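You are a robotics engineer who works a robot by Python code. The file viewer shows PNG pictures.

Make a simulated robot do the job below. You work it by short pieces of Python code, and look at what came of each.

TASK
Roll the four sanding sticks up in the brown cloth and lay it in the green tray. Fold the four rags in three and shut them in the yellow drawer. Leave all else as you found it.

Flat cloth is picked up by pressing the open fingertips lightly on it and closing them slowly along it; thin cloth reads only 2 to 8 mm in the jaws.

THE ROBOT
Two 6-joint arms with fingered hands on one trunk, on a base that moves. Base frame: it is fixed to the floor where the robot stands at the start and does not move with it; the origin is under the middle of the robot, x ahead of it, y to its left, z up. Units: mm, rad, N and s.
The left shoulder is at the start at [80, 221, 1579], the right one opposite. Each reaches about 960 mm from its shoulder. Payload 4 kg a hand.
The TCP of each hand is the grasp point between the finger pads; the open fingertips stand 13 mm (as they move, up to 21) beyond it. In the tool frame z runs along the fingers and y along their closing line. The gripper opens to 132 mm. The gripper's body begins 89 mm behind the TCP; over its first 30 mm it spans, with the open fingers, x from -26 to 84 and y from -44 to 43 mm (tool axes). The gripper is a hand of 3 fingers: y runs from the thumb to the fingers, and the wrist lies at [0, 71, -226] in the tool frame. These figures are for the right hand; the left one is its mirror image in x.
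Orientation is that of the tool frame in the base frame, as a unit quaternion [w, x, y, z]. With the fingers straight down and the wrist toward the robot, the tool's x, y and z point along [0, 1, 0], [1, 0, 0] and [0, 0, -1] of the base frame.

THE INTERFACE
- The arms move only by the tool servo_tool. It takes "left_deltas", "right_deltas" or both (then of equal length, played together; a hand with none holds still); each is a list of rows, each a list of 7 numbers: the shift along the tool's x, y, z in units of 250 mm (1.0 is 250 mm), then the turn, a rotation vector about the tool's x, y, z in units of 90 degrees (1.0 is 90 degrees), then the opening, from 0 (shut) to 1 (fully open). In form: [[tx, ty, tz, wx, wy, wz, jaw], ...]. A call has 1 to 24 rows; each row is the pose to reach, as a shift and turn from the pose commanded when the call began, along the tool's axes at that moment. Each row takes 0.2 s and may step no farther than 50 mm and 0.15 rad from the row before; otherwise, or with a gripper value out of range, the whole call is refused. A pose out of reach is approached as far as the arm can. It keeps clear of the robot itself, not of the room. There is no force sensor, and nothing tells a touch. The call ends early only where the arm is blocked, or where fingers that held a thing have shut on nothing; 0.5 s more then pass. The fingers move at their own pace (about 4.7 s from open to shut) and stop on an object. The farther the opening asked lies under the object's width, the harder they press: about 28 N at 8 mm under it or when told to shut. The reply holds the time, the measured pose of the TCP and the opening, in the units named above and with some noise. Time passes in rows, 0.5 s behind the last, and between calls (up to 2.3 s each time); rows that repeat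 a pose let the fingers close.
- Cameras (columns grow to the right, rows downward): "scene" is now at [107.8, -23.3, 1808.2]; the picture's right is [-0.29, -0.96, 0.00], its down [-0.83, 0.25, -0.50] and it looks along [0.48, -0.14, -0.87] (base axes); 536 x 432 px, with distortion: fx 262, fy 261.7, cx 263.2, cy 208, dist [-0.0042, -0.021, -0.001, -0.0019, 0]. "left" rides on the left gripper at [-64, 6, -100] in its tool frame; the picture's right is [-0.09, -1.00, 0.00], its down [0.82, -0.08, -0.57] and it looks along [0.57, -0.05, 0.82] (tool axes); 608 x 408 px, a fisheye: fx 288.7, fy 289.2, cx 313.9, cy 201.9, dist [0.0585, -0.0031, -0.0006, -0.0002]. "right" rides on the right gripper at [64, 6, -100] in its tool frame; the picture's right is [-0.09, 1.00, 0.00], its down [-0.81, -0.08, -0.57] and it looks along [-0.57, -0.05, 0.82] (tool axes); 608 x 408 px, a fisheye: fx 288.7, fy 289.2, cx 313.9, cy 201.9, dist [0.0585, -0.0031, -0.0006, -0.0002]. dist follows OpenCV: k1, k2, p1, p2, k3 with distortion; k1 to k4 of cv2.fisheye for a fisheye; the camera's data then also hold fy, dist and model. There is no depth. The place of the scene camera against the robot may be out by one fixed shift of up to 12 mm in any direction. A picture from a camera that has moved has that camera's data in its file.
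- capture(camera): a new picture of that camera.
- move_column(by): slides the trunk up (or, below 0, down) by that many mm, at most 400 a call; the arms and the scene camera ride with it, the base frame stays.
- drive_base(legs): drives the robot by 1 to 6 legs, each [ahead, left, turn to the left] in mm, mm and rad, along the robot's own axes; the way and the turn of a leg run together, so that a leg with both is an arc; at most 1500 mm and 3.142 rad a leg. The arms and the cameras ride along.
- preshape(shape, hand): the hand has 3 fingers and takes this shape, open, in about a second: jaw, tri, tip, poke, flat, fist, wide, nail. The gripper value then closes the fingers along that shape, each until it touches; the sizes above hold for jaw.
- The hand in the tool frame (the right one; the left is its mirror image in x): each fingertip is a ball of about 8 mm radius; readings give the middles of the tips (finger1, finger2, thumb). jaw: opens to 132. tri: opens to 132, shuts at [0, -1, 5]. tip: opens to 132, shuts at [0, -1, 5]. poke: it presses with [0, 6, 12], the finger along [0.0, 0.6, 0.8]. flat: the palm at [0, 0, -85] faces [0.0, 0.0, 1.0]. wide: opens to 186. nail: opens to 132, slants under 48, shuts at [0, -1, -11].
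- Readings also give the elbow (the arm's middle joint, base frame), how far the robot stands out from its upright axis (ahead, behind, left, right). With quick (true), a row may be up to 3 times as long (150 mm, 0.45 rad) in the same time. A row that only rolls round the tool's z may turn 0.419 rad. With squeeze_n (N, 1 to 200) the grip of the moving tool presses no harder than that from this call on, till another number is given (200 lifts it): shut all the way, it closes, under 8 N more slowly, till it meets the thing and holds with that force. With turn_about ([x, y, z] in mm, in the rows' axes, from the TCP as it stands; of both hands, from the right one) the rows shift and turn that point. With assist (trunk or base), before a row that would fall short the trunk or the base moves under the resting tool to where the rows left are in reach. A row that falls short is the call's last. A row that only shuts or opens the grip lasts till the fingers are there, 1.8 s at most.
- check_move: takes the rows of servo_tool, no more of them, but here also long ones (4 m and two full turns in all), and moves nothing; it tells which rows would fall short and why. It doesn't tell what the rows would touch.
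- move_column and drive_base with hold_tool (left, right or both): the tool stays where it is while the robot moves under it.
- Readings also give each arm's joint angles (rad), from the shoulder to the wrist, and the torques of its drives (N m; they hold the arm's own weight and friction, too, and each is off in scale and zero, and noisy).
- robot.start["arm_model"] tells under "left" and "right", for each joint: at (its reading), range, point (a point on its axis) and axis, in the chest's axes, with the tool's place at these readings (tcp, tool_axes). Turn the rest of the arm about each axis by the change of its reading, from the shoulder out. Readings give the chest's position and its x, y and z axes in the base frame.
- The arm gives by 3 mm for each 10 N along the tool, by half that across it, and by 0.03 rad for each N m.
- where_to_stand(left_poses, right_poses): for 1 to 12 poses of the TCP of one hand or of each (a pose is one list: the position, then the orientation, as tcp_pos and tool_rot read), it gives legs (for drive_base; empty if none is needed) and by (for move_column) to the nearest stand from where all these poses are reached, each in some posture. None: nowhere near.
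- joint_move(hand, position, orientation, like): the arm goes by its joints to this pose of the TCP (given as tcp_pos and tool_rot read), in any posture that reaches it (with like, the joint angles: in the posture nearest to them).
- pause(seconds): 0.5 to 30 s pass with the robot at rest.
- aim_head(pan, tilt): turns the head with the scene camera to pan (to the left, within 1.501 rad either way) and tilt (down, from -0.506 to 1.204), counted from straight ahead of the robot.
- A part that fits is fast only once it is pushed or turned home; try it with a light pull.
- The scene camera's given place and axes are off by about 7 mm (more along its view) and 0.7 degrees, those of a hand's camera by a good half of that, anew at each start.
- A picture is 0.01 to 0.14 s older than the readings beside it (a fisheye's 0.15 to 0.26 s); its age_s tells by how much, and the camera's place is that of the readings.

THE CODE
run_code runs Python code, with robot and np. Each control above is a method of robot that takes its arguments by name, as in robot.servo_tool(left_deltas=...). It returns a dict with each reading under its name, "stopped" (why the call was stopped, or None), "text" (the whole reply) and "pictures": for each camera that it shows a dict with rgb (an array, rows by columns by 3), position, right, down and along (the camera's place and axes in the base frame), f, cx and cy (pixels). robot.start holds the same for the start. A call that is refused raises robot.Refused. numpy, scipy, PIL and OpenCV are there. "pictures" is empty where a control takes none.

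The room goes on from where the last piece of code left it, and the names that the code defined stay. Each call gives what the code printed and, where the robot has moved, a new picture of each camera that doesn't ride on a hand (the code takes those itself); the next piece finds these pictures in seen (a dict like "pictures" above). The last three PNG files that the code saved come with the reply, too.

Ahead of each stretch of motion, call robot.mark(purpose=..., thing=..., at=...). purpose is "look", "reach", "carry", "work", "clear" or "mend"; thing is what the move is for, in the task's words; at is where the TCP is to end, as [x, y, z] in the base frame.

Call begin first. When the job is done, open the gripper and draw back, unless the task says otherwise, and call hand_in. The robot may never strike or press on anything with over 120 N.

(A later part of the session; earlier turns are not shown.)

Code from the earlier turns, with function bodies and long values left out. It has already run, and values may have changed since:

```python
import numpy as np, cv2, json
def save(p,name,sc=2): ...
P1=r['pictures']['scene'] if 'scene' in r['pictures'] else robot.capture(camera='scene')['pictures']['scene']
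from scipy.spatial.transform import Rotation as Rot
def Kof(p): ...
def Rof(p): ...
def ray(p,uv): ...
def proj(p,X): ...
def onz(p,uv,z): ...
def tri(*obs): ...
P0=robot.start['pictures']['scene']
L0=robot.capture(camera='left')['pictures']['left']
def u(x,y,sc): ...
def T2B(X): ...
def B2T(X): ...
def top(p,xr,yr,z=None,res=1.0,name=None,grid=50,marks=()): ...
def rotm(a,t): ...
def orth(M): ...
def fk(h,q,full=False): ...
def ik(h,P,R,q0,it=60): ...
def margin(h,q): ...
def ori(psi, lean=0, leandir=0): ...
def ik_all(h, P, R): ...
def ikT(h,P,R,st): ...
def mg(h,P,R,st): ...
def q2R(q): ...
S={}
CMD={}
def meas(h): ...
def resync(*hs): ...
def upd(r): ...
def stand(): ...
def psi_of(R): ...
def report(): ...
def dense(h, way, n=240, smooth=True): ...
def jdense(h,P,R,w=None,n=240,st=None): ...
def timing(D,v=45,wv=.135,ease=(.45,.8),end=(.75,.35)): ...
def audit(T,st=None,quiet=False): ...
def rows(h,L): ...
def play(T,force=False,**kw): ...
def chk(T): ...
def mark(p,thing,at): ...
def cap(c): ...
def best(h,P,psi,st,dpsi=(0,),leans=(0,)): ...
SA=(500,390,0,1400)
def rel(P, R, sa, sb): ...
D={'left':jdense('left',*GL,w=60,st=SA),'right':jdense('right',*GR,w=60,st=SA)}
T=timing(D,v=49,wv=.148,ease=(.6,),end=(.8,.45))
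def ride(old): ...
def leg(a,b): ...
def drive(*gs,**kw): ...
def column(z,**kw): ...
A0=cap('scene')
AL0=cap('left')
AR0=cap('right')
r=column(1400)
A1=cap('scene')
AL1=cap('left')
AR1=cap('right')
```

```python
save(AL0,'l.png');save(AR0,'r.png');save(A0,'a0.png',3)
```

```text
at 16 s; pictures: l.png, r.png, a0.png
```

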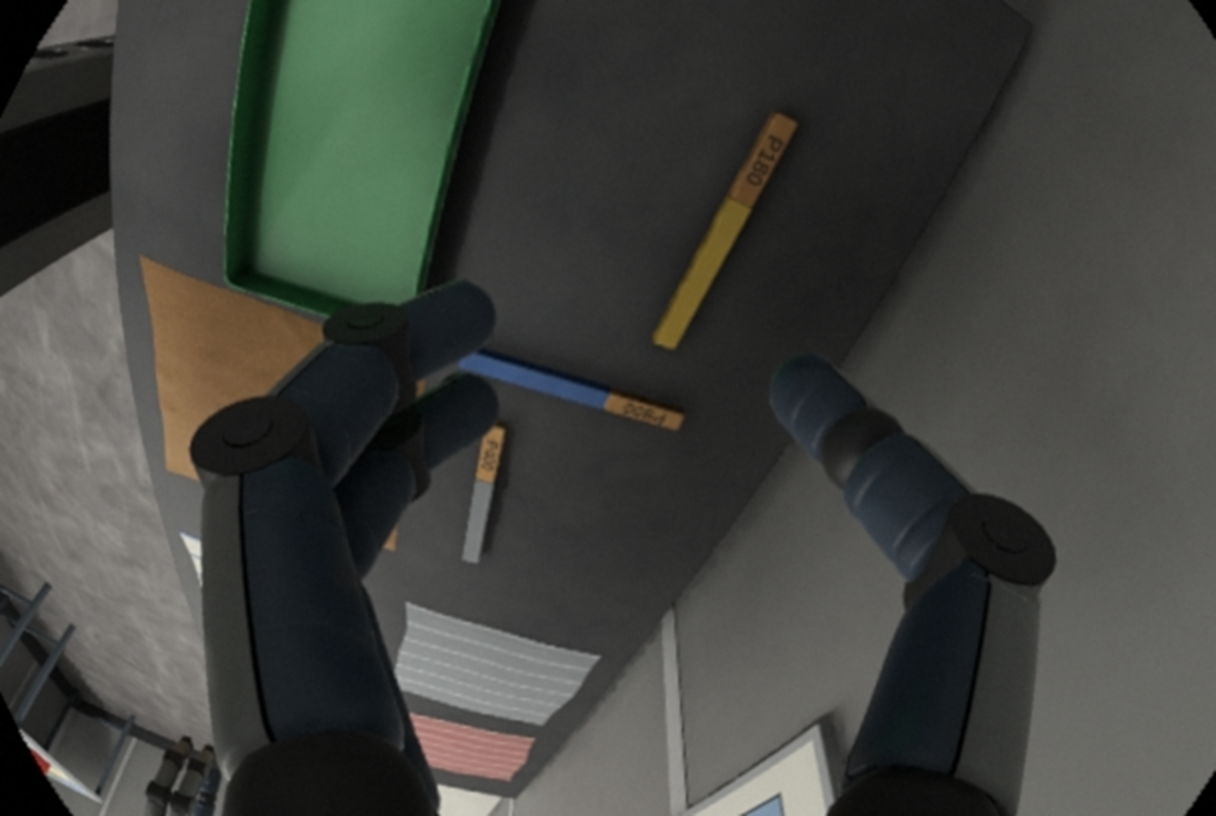

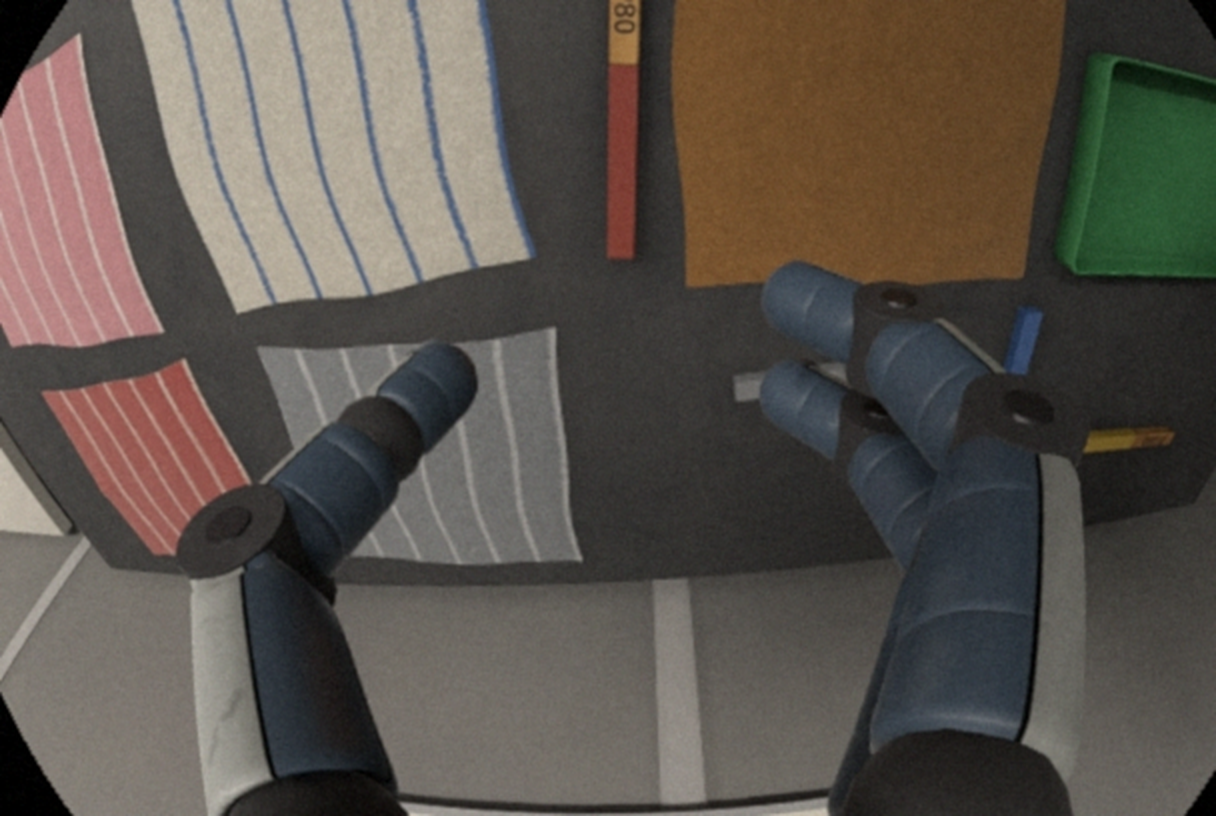

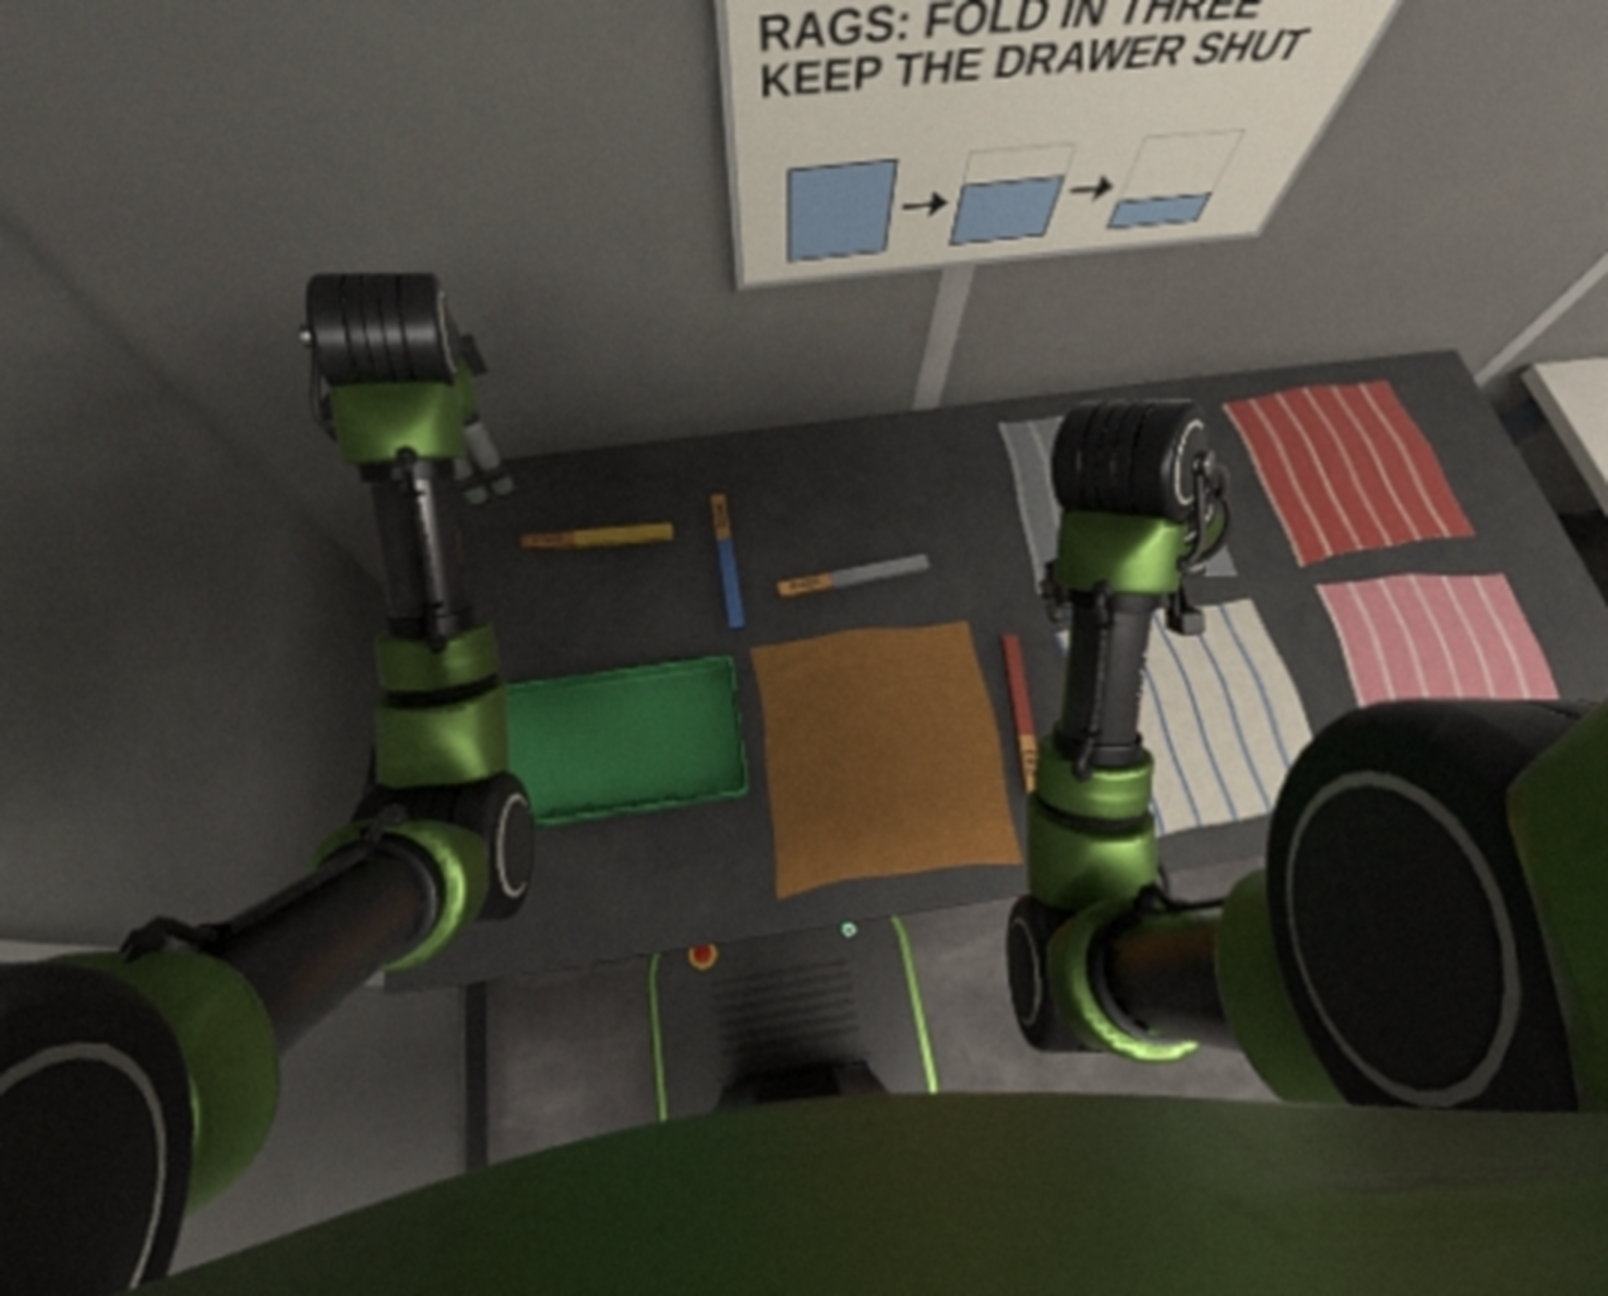

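```python
from scipy.optimize import least_squares
OB=[]
def add(p,cam,sc,**k):
    for n,uv in k.items():OB.append((p,cam,n,np.array(u(*uv,sc))))
add(P0,'scene',3,b_fl=(234,605),b_fr=(433,530),b_nr=(490,698),b_nl=(268,793),w_fl=(513,517),w_fr=(677,449),w_nr=(759,575),p_fl=(730,424),p_fr=(882,377),p_nr=(960,496),p_nl=(797,553),g_fl=(456,374),g_fr=(611,327),g_nr=(662,433),g_nl=(497,490),r_fl=(646,315),r_fr=(780,265),r_nr=(856,354),r_nl=(719,413))
add(P1,'scene',3,b_fl=(553,835),b_fr=(732,838),b_nr=(711,1031),b_nl=(488,1027),w_fl=(802,855),w_fr=(976,850),w_nr=(1022,1025),w_nl=(808,1034),p_fl=(1038,847),p_fr=(1217,859),p_nr=(1287,1033),p_nl=(1071,1019),g_fl=(806,711),g_fr=(952,717),g_nr=(969,832),g_nl=(797,825),r_fl=(988,717),r_fr=(1131,712),r_nr=(1193,826),r_nl=(1028,832))
add(A0,'scene',3,b_fl=(751,649),b_fr=(967,621),b_nr=(1022,863),b_nl=(779,898),w_fr=(1253,600),p_fl=(1317,585),p_fr=(1505,575),g_fl=(999,423),g_nr=(1237,575),r_fl=(1223,404),r_fr=(1386,381),r_nr=(1475,534),r_nl=(1303,567),Sy=(574,537),Sb=(724,538),Sg=(831,579),Sr=(1026,736))
add(A1,'scene',3,b_fl=(743,586),b_fr=(1002,555),b_nl=(777,882),w_fr=(1338,529),w_nl=(1202,822),p_fl=(1413,514),g_fl=(1035,332),g_fr=(1243,319),g_nr=(1318,503),r_fl=(1292,313),r_fr=(1477,290),r_nr=(1586,458),r_nl=(1396,492),Sy=(534,458),Sb=(712,459),Sg=(839,505))
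add(AR0,'right',2,b_fr=(686,287),b_fl=(1024,276),w_fl=(536,258),w_fr=(238,313),p_nl=(80,33),p_fl=(164,332),g_nl=(555,327),g_nr=(257,347),g_fl=(582,561),r_nl=(186,359),r_nr=(43,392),Sr=(623,65))
add(AR1,'right',2,b_fr=(719,437),b_fl=(1167,402),w_fl=(484,396),w_fr=(106,442),p_fl=(37,453),g_nl=(522,487),g_nr=(138,482),g_fl=(571,717),r_nl=(67,485),Sr=(620,86))
add(AL0,'left',2,b_nl=(140,256),b_nr=(167,471),b_fr=(396,549),w_nl=(180,533),g_nl=(407,602),g_fl=(601,656),g_fr=(544,725),r_fl=(535,738),r_fr=(511,780),Sy=(740,203),Sb=(607,402),Sg=(484,482))
add(AL1,'left',2,b_nl=(2,355),b_nr=(86,582),w_nl=(115,641),g_fl=(597,780),Sy=(810,310),Sb=(601,563),Sg=(447,639))
add(L0,'left',2,b_nr=(158,632))
TIP=[]
for h,p,L in(('right',AR1,[((-.7,-38.4,3.9),(443,375)),((11.8,37.6,4.2),(799,298)),((-12.5,37.8,4.7),(791,391)),((.1,-74.7,4.2),(305,392)),((11.4,74.3,4.8),(957,290))]),('left',AL1,[((-12.6,38.6,5.4),(460,316)),((12.9,37.6,4.8),(468,406)),((.1,-39.3,3.2),(804,389)),((-12,73.6,5),(304,311)),((.2,-75.1,4),(943,402))])):
    P,R=meas(h)
    for t,uv in L:TIP.append((p,h,T2B(P+R@np.array(t)),np.array(u(*uv,2))))
names=sorted({o[2] for o in OB})
def corr(p,d):
    q=dict(p);M=Rof(p);q['position']=p['position']+d[:3]@M+(d[6:9] if len(d)>6 else 0);M2=Rot.from_rotvec(d[3:6]/1000).as_matrix()@M
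    q['right'],q['down'],q['along']=M2;return q
def unpack(x): return dict(scene=x[:9],left=x[9:15],right=x[15:21]),x[21],x[22],x[23:].reshape(-1,2)
def resid(x):
    C,zt,hs,X=unpack(x);r=[];cache={}
    for p,c,n,uv in OB:
        if id(p) not in cache:cache[id(p)]=corr(p,C[c])
        r.append((proj(cache[id(p)],T2B([*X[names.index(n)],zt+(hs if n[0]=='S' else 0)]))[0]-uv)/.5)
    for p,c,Xt,uv in TIP:r.append((proj(cache[id(p)],Xt)[0]-uv)/2.0)
    r+=[C['scene']/np.array([5,5,7,10,10,10,7,7,7]),C['left']/np.array([3,3,4,6,6,6]),C['right']/np.array([3,3,4,6,6,6])]
    return np.concatenate(r)
X0=[B2T(onz(o[0],o[3],850))[0,:2] for n in names for o in [next(o for o in OB if o[2]==n)]]
sol=least_squares(resid,np.r_[np.zeros(21),850,16,np.ravel(X0)],loss='soft_l1');CAL,zt,hs,X=unpack(sol.x)
print(CAL,zt,hs,np.sqrt(np.mean(sol.fun**2)),np.sqrt(np.diag(np.linalg.inv(sol.jac.T@sol.jac)))[21:23])
PT={n:x for n,x in zip(names,X)};print({n:tuple(map(int,x.round())) for n,x in PT.items()})
print(sol.fun[2*len(OB):2*len(OB)+20]*2)
```

```text
{'scene': array([ 0.22, -1.29, 14.23,  9.04, -3.27, -5.51,  3.21, -2.62, -0.89]), 'left': array([-1.27, -0.67, -5.09,  0.99, -0.67, -5.23]), 'right': array([ 2.29,  1.61,  0.45,  1.1 ,  0.49, -0.93])} 860.3916547789139 10.917618723222532 0.7199121709323775 [0.92 1.28]
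{'Sb': (1131, 376), 'Sg': (1050, 244), 'Sr': (807, 49), 'Sy': (1164, 574), 'b_fl': (973, 364), 'b_fr': (967, 80), 'b_nl': (670, 373), 'b_nr': (664, 92), 'g_fl': (1266, -42), 'g_fr': (1249, -311), 'g_nl': (991, -22), 'g_nr': (976, -292), 'p_fl': (946, -394), 'p_fr': (920, -662), 'p_nl': (674, -367), 'p_nr': (650, -633), 'r_fl': (1249, -378), 'r_fr': (1257, -649), 'r_nl': (977, -385), 'r_nr': (986, -652), 'w_fl': (933, -28), 'w_fr': (941, -298), 'w_nl': (660, -32), 'w_nr': (668, -301)}
[-0.09  2.58 -1.21 -0.76 -0.28  1.86 -0.58 -0.75  0.32 -0.3  -1.26 -2.35  0.5   2.49  0.97  1.69  2.37 -1.32 -2.57 -0.17]
at 16 s; pictures: none, as the robot has not moved
```

```python
def cap(c):
    p=robot.capture(camera=c)['pictures'][c];q=corr(p,CAL[c]);q['raw']=p;return q
ZT=860
cA0,cA1,cL0,cL1,cR0,cR1=[corr(p,CAL[c]) for p,c in((A0,'scene'),(A1,'scene'),(AL0,'left'),(AL1,'left'),(AR0,'right'),(AR1,'right'))]
top(cA0,(620,1320),(-20,820),z=873,res=.6,name='t0.png');top(cL1,(950,1300),(100,700),z=873,res=.4,name='t1.png');top(cR1,(750,1150),(-100,420),z=873,res=.4,name='t2.png');
def pt(p,x,y,sc,z): return B2T(onz(p,u(x,y,sc),z))[0]
# end face of the yellow stick, top corners and a bottom corner
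print([pt(cL1,*c,2,873) for c in((877,168),(907,187),(694,506),(669,495))])
print([pt(cR1,*c,2,873) for c in((595,86),(647,86),(597,404),(638,404))])
```

```text
[array([1159.27,  643.95,  873.  ]), array([1175.99,  642.87,  873.  ]), array([1163.51,  444.28,  873.  ]), array([1146.72,  447.58,  873.  ])]
[array([805.66,  40.52, 873.  ]), array([807.39,  57.64, 873.  ]), array([933.58,  25.6 , 873.  ]), array([935.28,  43.22, 873.  ])]
at 16 s; pictures: t0.png, t1.png, t2.png
```

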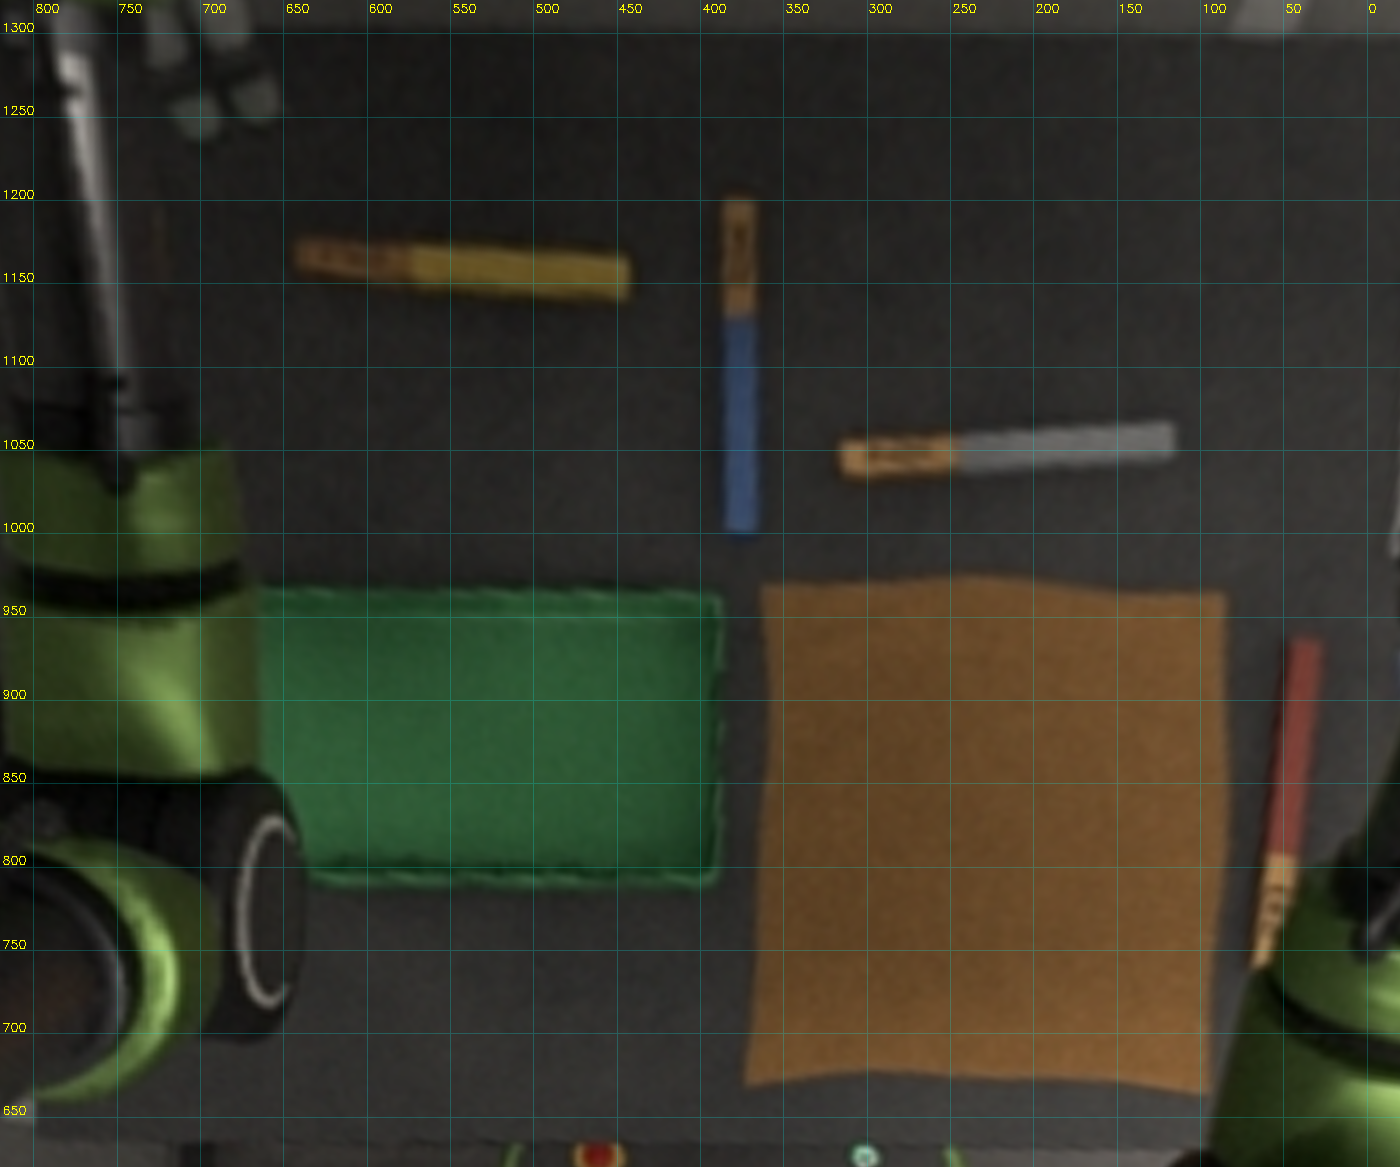

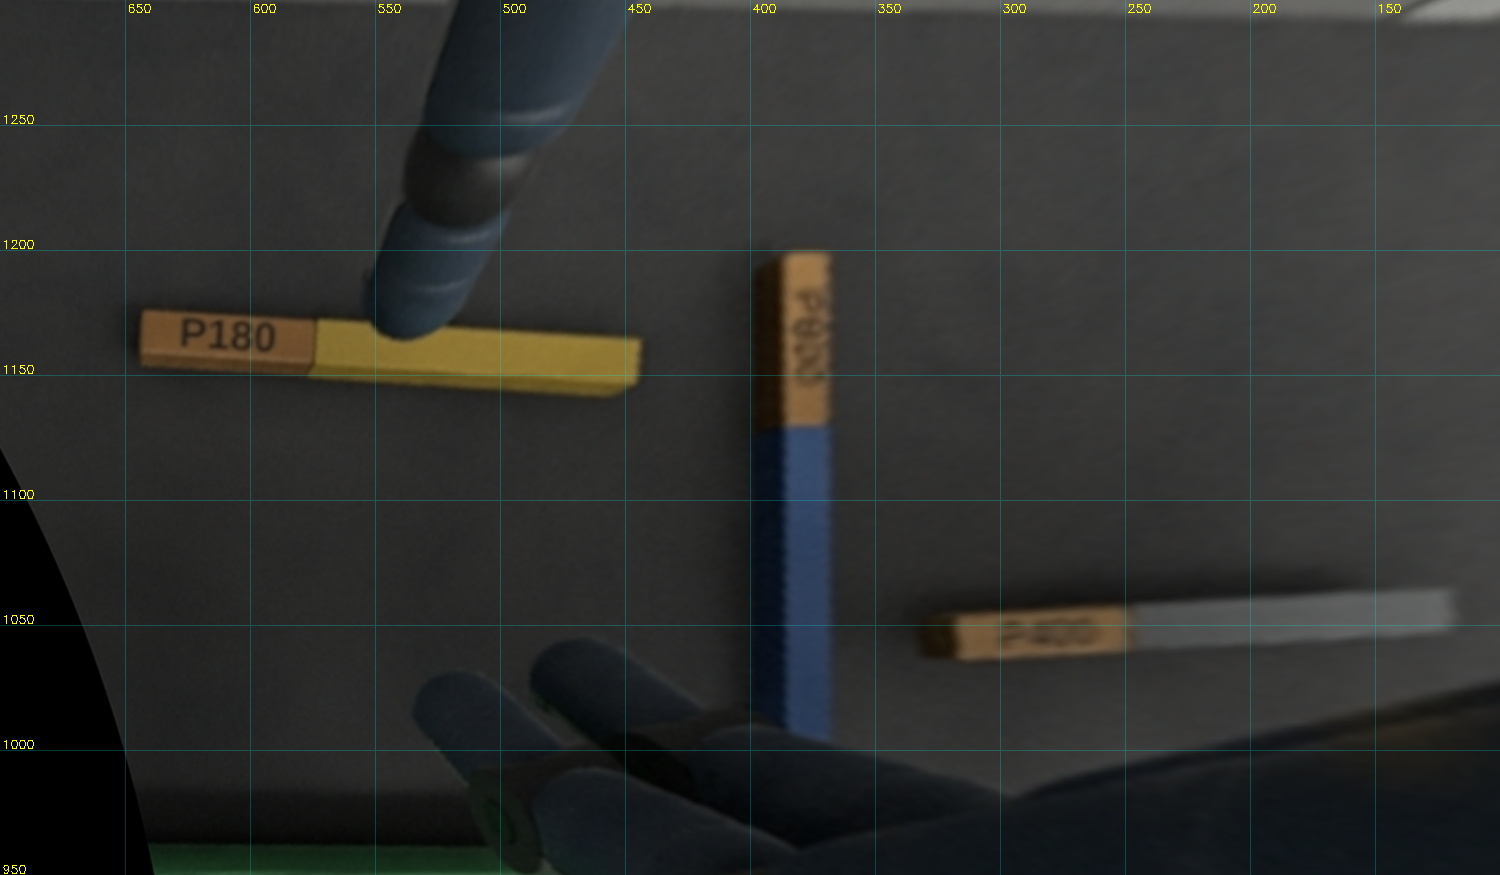

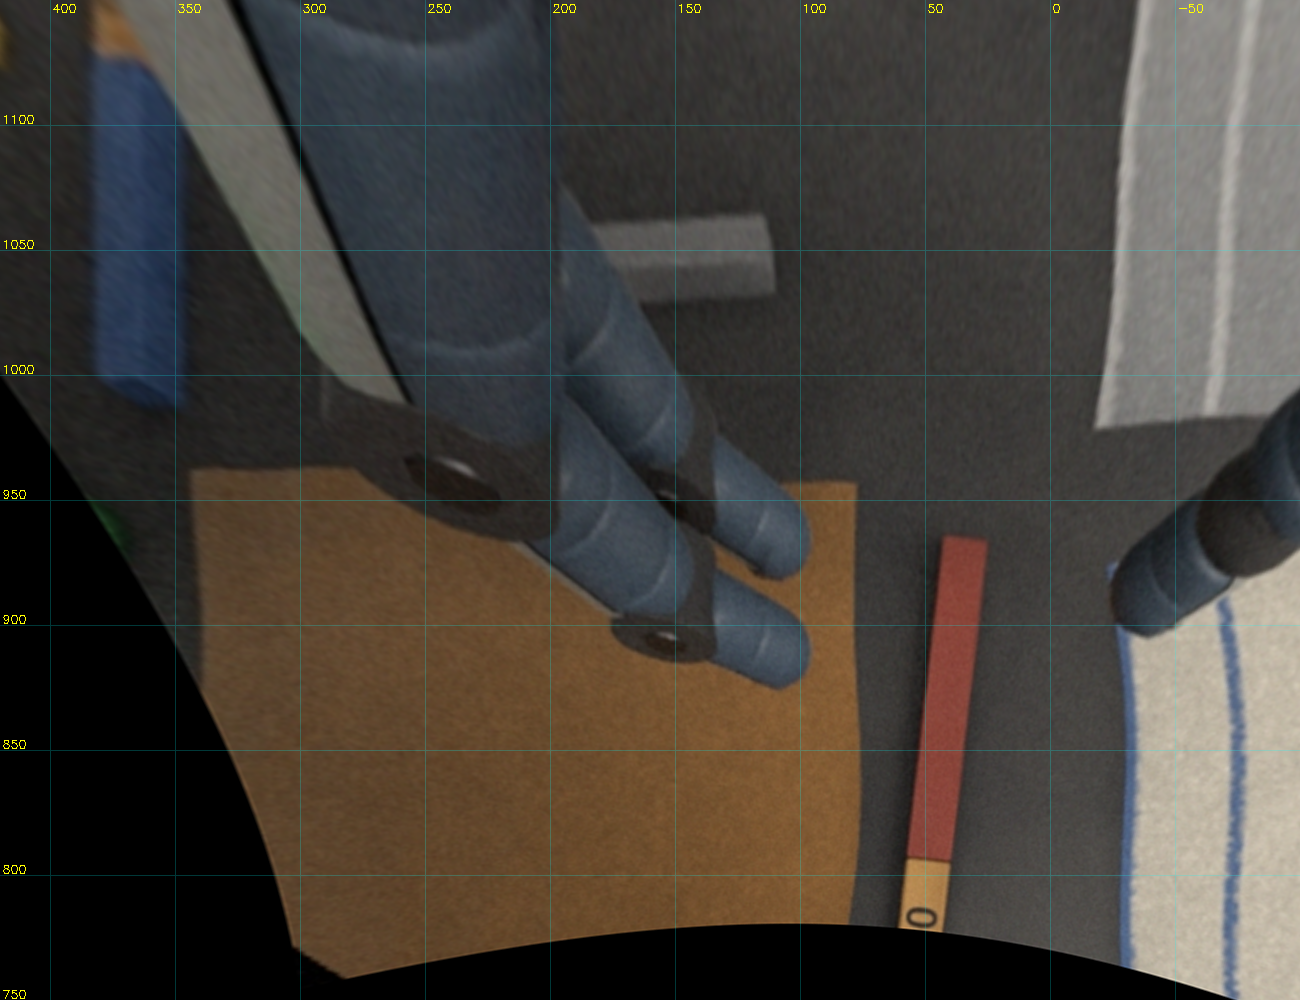

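```python
st=stand();ZG=872.5
print('yel',[(p,round(mg('left',(1161.4,544,ZG),ori(p),st),2)) for p in(-183.6,-180,-178,-176)])
print('grey',mg('left',(1050.5,217,ZG),ori(-177),st),'blue',mg('right',(1100,376.5,ZG),ori(90),st),ikT('right',(1100,376.5,ZG),ori(90),st),'red',mg('right',(835.5,45.8,ZG),ori(83.5),st))
print('plL',mg('left',(864,224,ZG),ori(180),st),'plR',mg('right',(846,224,ZG),ori(180,22,0),st),ikT('right',(846,224,ZG),ori(180,22,0),st))
print(ori(180,22,0))
D={'left':dense('left',[((1150,549,915),ori(-177),46),((1161.4,544,ZG),ori(-178),40)]),'right':dense('right',[((836.5,45.8,910),ori(84),44),((835.5,45.8,ZG),ori(83.5),38)])}
T=timing(D,v=32,end=(.7,.45,.2));audit(T);chk(T)
```

```text
yel [(-183.6, np.float64(-0.09)), (-180, np.float64(-0.01)), (-178, np.float64(0.04)), (-176, np.float64(0.08))]
grey 0.6948523565084348 blue 0.10512673568434683 [-0.49  0.65  0.    0.95 -0.64 -1.9  -1.2 ] red 0.23579679340735438
plL 0.5325144333967258 plR 0.2948144922860174 [-0.44 -0.67  0.    2.27 -0.65 -0.67 -2.39]
[[-0.   -0.93  0.37]
 [-1.    0.    0.  ]
 [-0.   -0.37 -0.93]]
left 8 rows; margin 0.04 at 4 [-0.12  0.39  1.49 -0.12 -1.19 -2.97] max joint step 0.11 elbow min 1.36
right 8 rows; margin 0.06 at 0 [ 0.17 -0.14  2.34 -0.75 -1.95 -2.11] max joint step 0.06 elbow min 2.14
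every row is in reach
left fingertips at the last pose, as now bent (base frame): [[992.0, 764.0, 867.0], [998.0, 740.0, 867.0], [1070.0, 770.0, 868.0]]
right fingertips at the last pose, as now bent (base frame): [[795.0, 246.0, 867.0], [819.0, 248.0, 867.0], [813.0, 170.0, 868.0]]
at 16 s; pictures: scene
```

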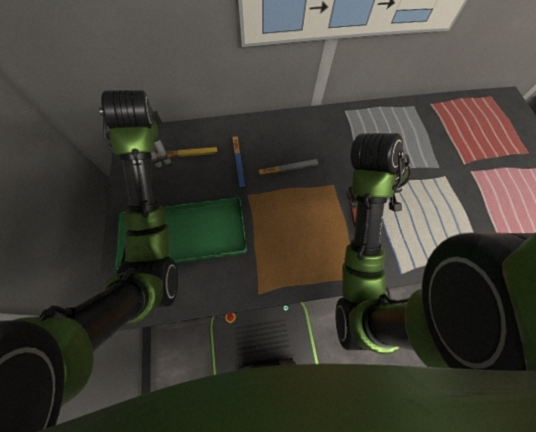

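```python
mark('reach','yellow and red sanding sticks',(1161,544,ZG))
play(T);report();print(S['left_fingertips'],S['right_fingertips'])
def hands(sc=2):
    global CL,CR
    CL=cap('left');CR=cap('right');save(CL,'l.png',sc);save(CR,'r.png',sc)
hands()
```

```text
left: P [1161.4  543.4  874.4] psi -178 z [ 0. -0. -1.] w 40.3 | err [-0.  -0.6  1.9] rot [-0. -3. -1.] q [-0.13  0.4   1.37 -0.12 -1.08 -2.97] tq [ 0.07 14.06  5.21  0.07  0.38  0.09]
right: P [834.7  46.1 874.5] psi 83 z [ 0.01 -0.   -1.  ] w 38.7 | err [-0.8  0.3  2. ] rot [-1. -6. -2.] q [ 0.18 -0.27  2.16 -0.71 -1.77 -1.82] tq [-0.08  2.73  6.15 -0.18 -0.02 -0.1 ]
t 17.8 stand [ 491.06  384.83    0.   1400.3 ] stopped None
[[-11.6, 28.4, 4.9], [11.9, 28.1, 4.8], [-0.1, -28.8, 4.2]] [[12.4, 28.4, 4.9], [-11.7, 27.2, 5.0], [-0.1, -28.6, 3.9]]
at 18 s; pictures: scene, l.png, r.png
```

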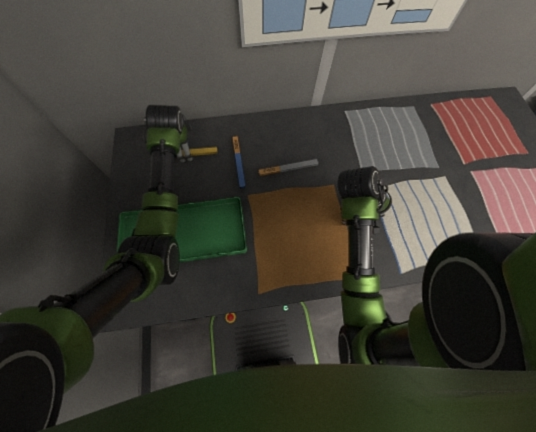

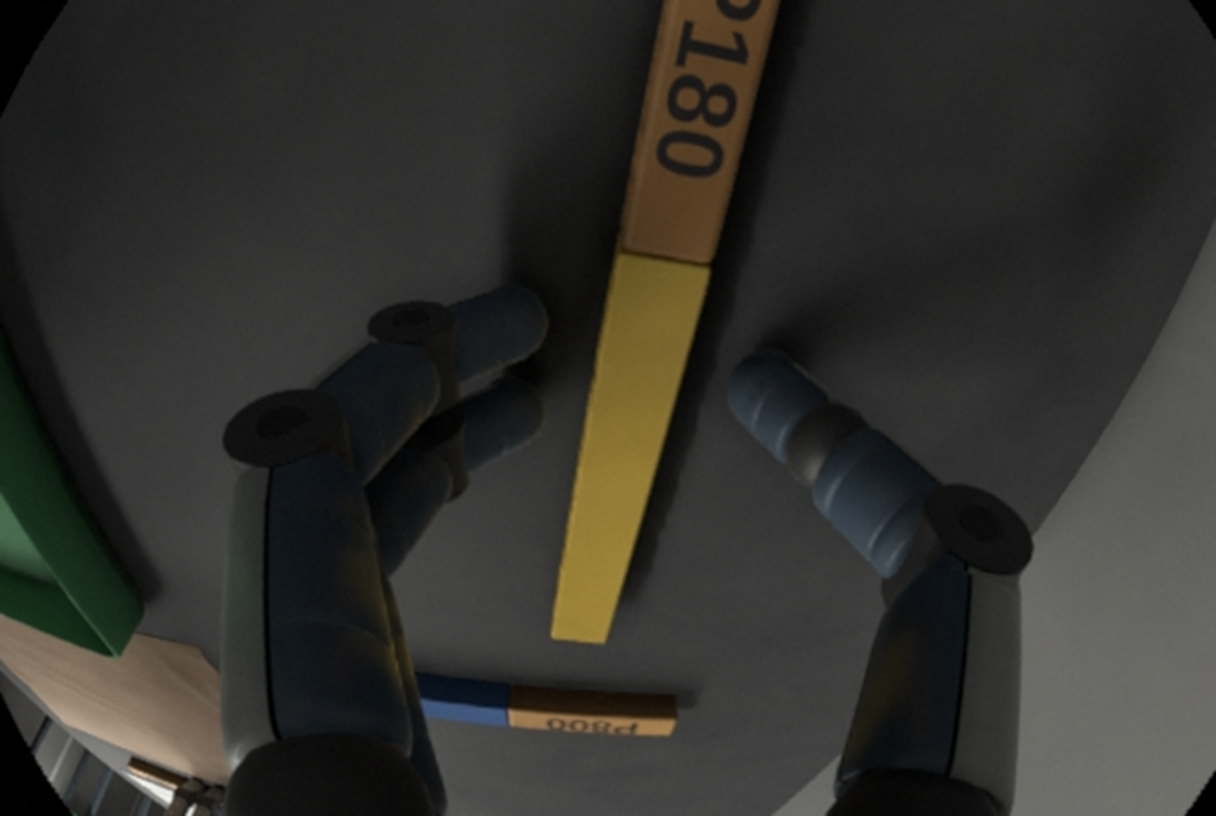

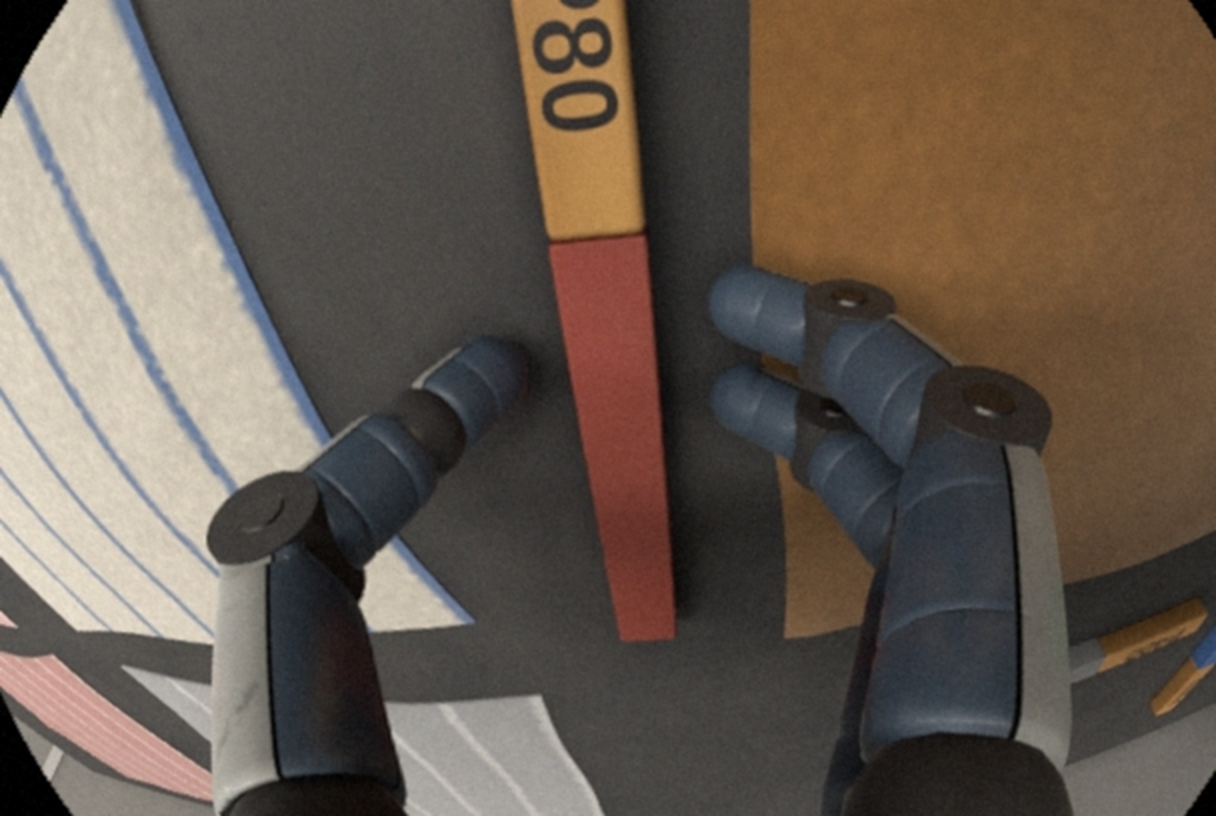

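```python
add(CR['raw'],'right',2,b_fr=(785,637),w_fl=(475,622),w_fr=(77,631),g_nl=(541,696),g_nr=(120,666),Sr=(598,238),Sr2=(647,639))
add(AR1,'right',2,Sr2=(618,404));add(AR0,'right',2,Sr2=(620,258))
add(CL['raw'],'left',2,Sy=(667,258),Sy2=(579,640),Sb=(509,716),b_fl=(198,646))
add(AL1,'left',2,Sy2=(682,500));add(AL0,'left',2,Sy2=(664,346))
def BA():
    global names,CAL,PT
    names=sorted({o[2] for o in OB})
    X0=[B2T(onz(o[0],o[3],860))[0,:2] for n in names for o in [next(o for o in OB if o[2]==n)]]
    sol=least_squares(resid,np.r_[np.zeros(21),860,12,np.ravel(X0)],loss='soft_l1');CAL,zt,hs,X=unpack(sol.x)
    print(CAL,zt,hs,np.sqrt(np.mean(sol.fun**2)),np.sqrt(np.diag(np.linalg.inv(sol.jac.T@sol.jac)))[21:23])
    PT={n:x for n,x in zip(names,X)};print({n:tuple(map(float,x.round(1))) for n,x in PT.items()})
BA()
```

```text
{'scene': array([ 0.62,  0.03, 14.62,  9.47, -2.99, -6.15,  4.7 , -2.56,  0.32]), 'left': array([-1.49, -0.53, -4.66,  2.59,  0.6 , -5.48]), 'right': array([ 2.2 ,  1.53,  0.71,  0.44,  0.36, -0.82])} 861.5681867398687 12.177159531496581 0.8688394334333551 [0.77 0.64]
{'Sb': (1130.1, 375.7), 'Sg': (1048.9, 244.9), 'Sr': (806.3, 49.1), 'Sr2': (934.2, 33.8), 'Sy': (1163.4, 572.1), 'Sy2': (1155.5, 442.7), 'b_fl': (971.5, 362.9), 'b_fr': (966.5, 79.6), 'b_nl': (670.1, 372.5), 'b_nr': (664.0, 91.6), 'g_fl': (1263.7, -42.0), 'g_fr': (1247.2, -310.6), 'g_nl': (990.2, -21.9), 'g_nr': (975.3, -290.8), 'p_fl': (945.2, -392.3), 'p_fr': (919.2, -660.8), 'p_nl': (674.0, -365.6), 'p_nr': (649.7, -632.3), 'r_fl': (1247.5, -377.6), 'r_fr': (1255.1, -647.9), 'r_nl': (975.8, -383.7), 'r_nr': (985.4, -650.3), 'w_fl': (932.5, -27.5), 'w_fr': (940.5, -296.4), 'w_nl': (660.2, -32.2), 'w_nr': (667.4, -300.9)}
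at 18 s; pictures: none, as the robot has not moved
```

```python
def cur(h,w=None,d=(0,0,0)): return (CMD[h][0]+np.array(d,float),CMD[h][1],CMD[h][2] if w is None else w)
mark('reach','yellow and red sanding sticks',(1161,544,875))
play({h:[cur(h,30,(0,0,2)),cur(h,9,(0,0,2))] for h in CMD},squeeze_n=15);report();print(S['left_fingertips'],S['right_fingertips'])
mark('carry','red sanding stick',(846.5,224,895))
D={'left':dense('left',[((1158,544,900),ori(-176),9,1),((1100,520,940),ori(-172),9,4)]),'right':dense('right',[((836,50,900),ori(85),9,1),((840,130,925),ori(130),9,6),((846.5,224,895),ori(180),9,12)])}
T=timing(D);audit(T);play(T);report();hands()
```

```text
left: P [1160.6  543.1  873.9] psi -178 z [ 0.  0. -1.] w 23.9 | err [-0.8 -0.9 -0.6] rot [ 1. -2. -1.] q [-0.13  0.4   1.38 -0.12 -1.08 -2.97] tq [ 0.27 16.92  7.28  0.02  0.62  0.03]
right: P [834.6  46.1 873.9] psi 83 z [ 0. -0. -1.] w 23.7 | err [-0.9  0.3 -0.6] rot [-3. -4. -2.] q [ 0.17 -0.27  2.16 -0.72 -1.77 -1.82] tq [ 0.44  4.71  9.08 -0.5   0.15 -0.01]
t 19.0 stand [ 492.33  384.57    0.   1400.1 ] stopped None
[[-12.5, 15.9, 3.4], [12.3, 17.6, 3.3], [0.8, -14.9, 0.9]] [[11.6, 17.4, 3.4], [-11.9, 17.0, 3.3], [0.5, -15.2, 0.7]]
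left 15 rows; margin 0.04 at 0 [-0.13  0.41  1.37 -0.12 -1.1  -2.96] max joint step 0.03 elbow min 1.37
right 15 rows; margin 0.14 at 14 [-0.28 -0.43  2.33 -0.19 -1.23 -2.86] max joint step 0.09 elbow min 2.20
left: P [1099.   519.7  939.7] psi -172 z [ 0.  0. -1.] w 21.1 | err [-1.  -0.3 -0.3] rot [ 1. -1. -1.] q [-0.21  0.29  1.73 -0.23 -1.35 -2.82] tq [-0.11 14.08  7.16 -0.13  0.5   0.03]
right: P [845.6 224.4 894.6] psi 180 z [-0.  0. -1.] w 21.1 | err [-0.9  0.4 -0.4] rot [ 0.  3. -5.] q [-0.29 -0.43  2.34 -0.2  -1.24 -2.85] tq [ 0.68  1.28  9.47 -0.09  0.5  -0.1 ]
t 22.5 stand [ 491.82  384.57    0.   1400.1 ] stopped None
at 23 s; pictures: scene, l.png, r.png
```

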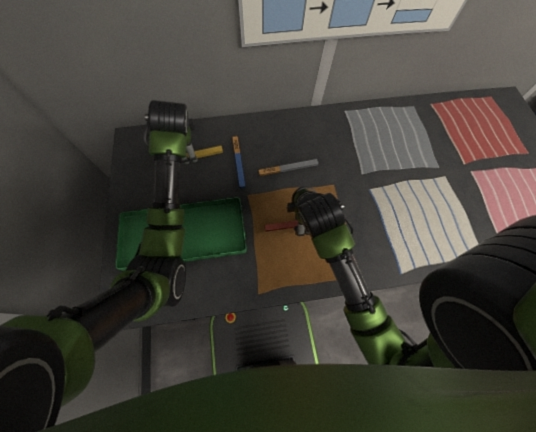

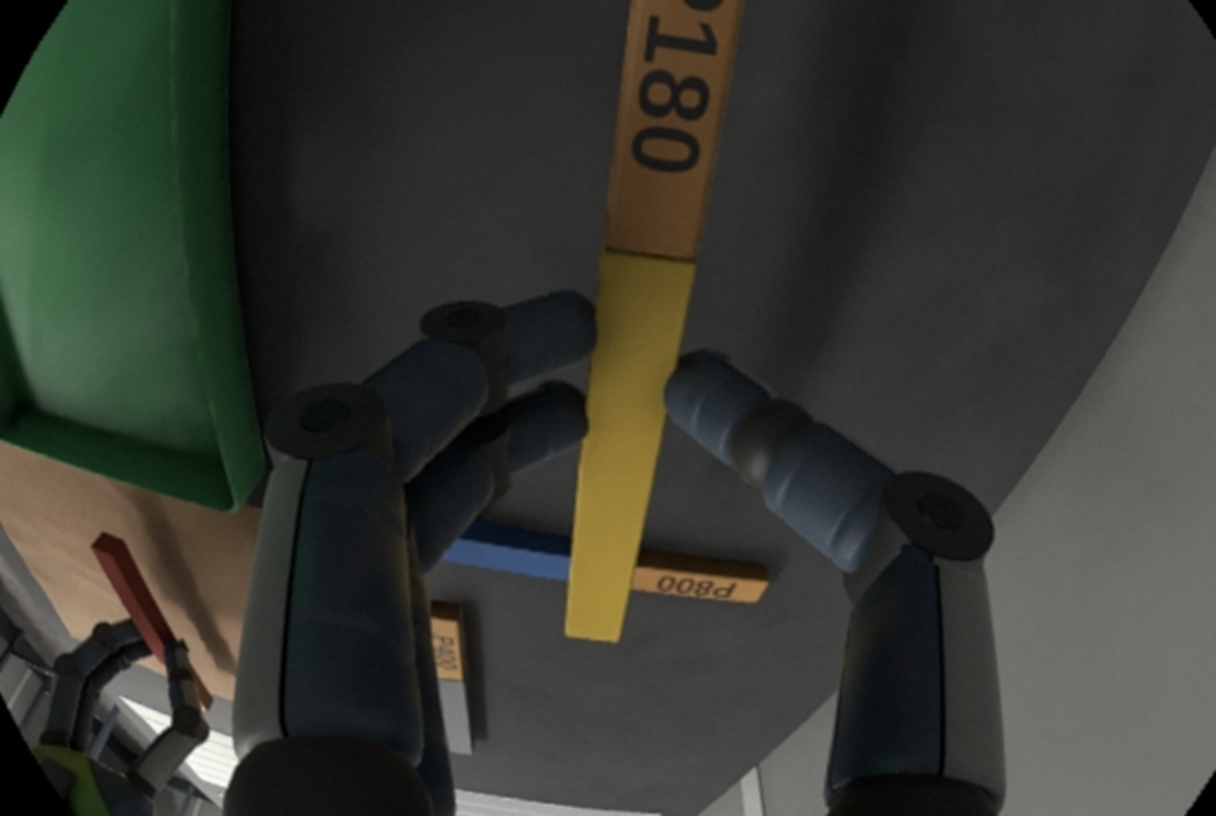

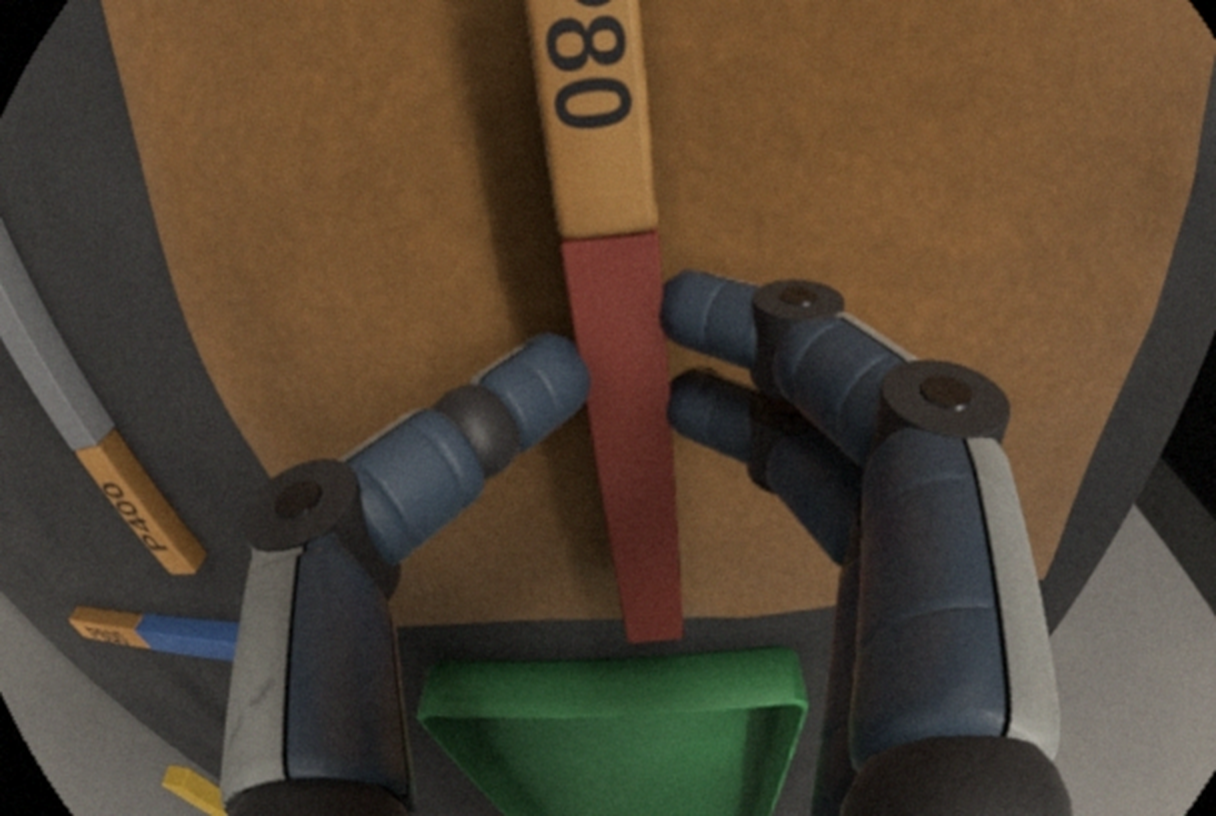

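```python
def inhand(h,p,pts,zt=0.,sc=2):
    P,R=meas(h);o=R.T@(B2T(p['position'])-P);out=[]
    for x,y in pts:
        d=R.T@B2T(ray(p,u(x,y,sc))[0]);out.append(o+d*(zt-o[2])/d[2])
    return np.array(out)
a=inhand('left',CL,[(651,256),(593,638)]);print(a,np.degrees(np.arctan((a[1,1]-a[0,1])/(a[1,0]-a[0,0]))))
a=inhand('right',CR,[(610,236),(654,639)]);print(a,np.degrees(np.arctan((a[1,1]-a[0,1])/(a[1,0]-a[0,0]))))
print(S['left_fingertips'],S['right_fingertips'])
mark('carry','red sanding stick',(847,223,876))
T=timing({'right':dense('right',[((847,223,876),ori(180),9)])},v=10,end=(.6,.3))
play(T);report()
```

```text
[[-29.26   0.16   0.  ]
 [ 98.03   4.65   0.  ]] 2.0213329963538196
[[ 28.82   1.06   0.  ]
 [-99.04   0.3    0.  ]] 0.34351776761493263
[[-12.5, 15.9, 3.4], [12.3, 17.6, 3.3], [-0.4, -13.8, 2.5]] [[11.6, 17.4, 3.4], [-11.9, 17.0, 3.3], [-0.4, -13.9, 2.7]]
left: P [1099.1  519.5  939.5] psi -172 z [ 0.  0. -1.] w 21.1 | err [-0.9 -0.5 -0.5] rot [ 1. -1. -1.] q [-0.21  0.29  1.73 -0.23 -1.35 -2.82] tq [ 0.33 14.32  7.26 -0.02  0.6  -0.04]
right: P [846.4 223.3 875.2] psi -180 z [-0.  0. -1.] w 21.1 | err [-0.6  0.3 -0.8] rot [2. 1. 2.] q [-0.28 -0.44  2.29 -0.19 -1.18 -2.85] tq [ 0.57  0.89  9.79 -0.12  0.48 -0.04]
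t 23.7 stand [ 491.92  384.55    0.   1400.1 ] stopped None
at 24 s; pictures: scene
```

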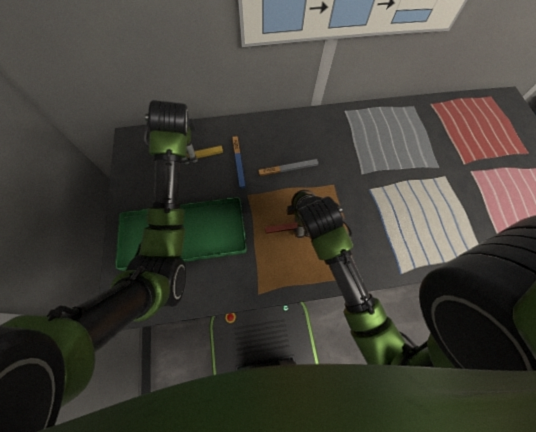

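```python
mark('clear','red sanding stick',(880,-50,940))
play({'right':[cur('right',32,(0,0,.5))]})
RY=ori(-178,20,180)
mark('carry','yellow sanding stick',(872,223,905))
D={'right':dense('right',[((847,220,905),ori(178),34,1.3),((865,80,935),ori(145),38,5),((880,-50,940),ori(112),40,9),(None,None,None,14)]),
   'left':dense('left',[((1085,505,943),ori(-172),9,3),((960,350,940),ori(-175,10,180),9,8.5),((873,223,903),RY,9,14)])}
T=timing(D);audit(T);chk(T);play(T);report();hands();SC=cap('scene')
top(CL,(760,960),(60,400),z=875.5,res=.3,name='t1.png',grid=20);
```

```text
right 14 rows; margin 0.16 at 0 [-0.27 -0.42  2.34 -0.2  -1.24 -2.85] max joint step 0.14 elbow min 2.19
left 14 rows; margin 0.18 at 0 [-0.21  0.3   1.72 -0.23 -1.36 -2.82] max joint step 0.08 elbow min 1.56
every row is in reach
left fingertips at the last pose, as now bent (base frame): [[793.0, 398.0, 904.0], [798.0, 374.0, 904.0], [824.0, 393.0, 896.0]]
right fingertips at the last pose, as now bent (base frame): [[849.0, 136.0, 934.0], [869.0, 150.0, 934.0], [885.0, 104.0, 936.0]]
left: P [872.5 222.4 902.7] psi -178 z [-0.34 -0.   -0.94] w 21.1 | err [-0.5 -0.6 -0.3] rot [0. 2. 2.] q [-0.89  0.34  1.58 -0.28 -1.7  -2.29] tq [ 0.79 14.84  7.5   0.02  0.11 -0.05]
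right: P [879.3 -50.6 939. ] psi 112 z [-0. -0. -1.] w 40.0 | err [-0.7 -0.6 -1. ] rot [-0.  2. -1.] q [ 0.48 -0.09  2.2  -0.43 -1.54 -2.55] tq [-0.13  7.98  9.29 -0.34  0.34 -0.01]
t 29.0 stand [ 491.94  383.12    0.   1400.1 ] stopped None
at 29 s; pictures: scene, l.png, r.png, t1.png
```

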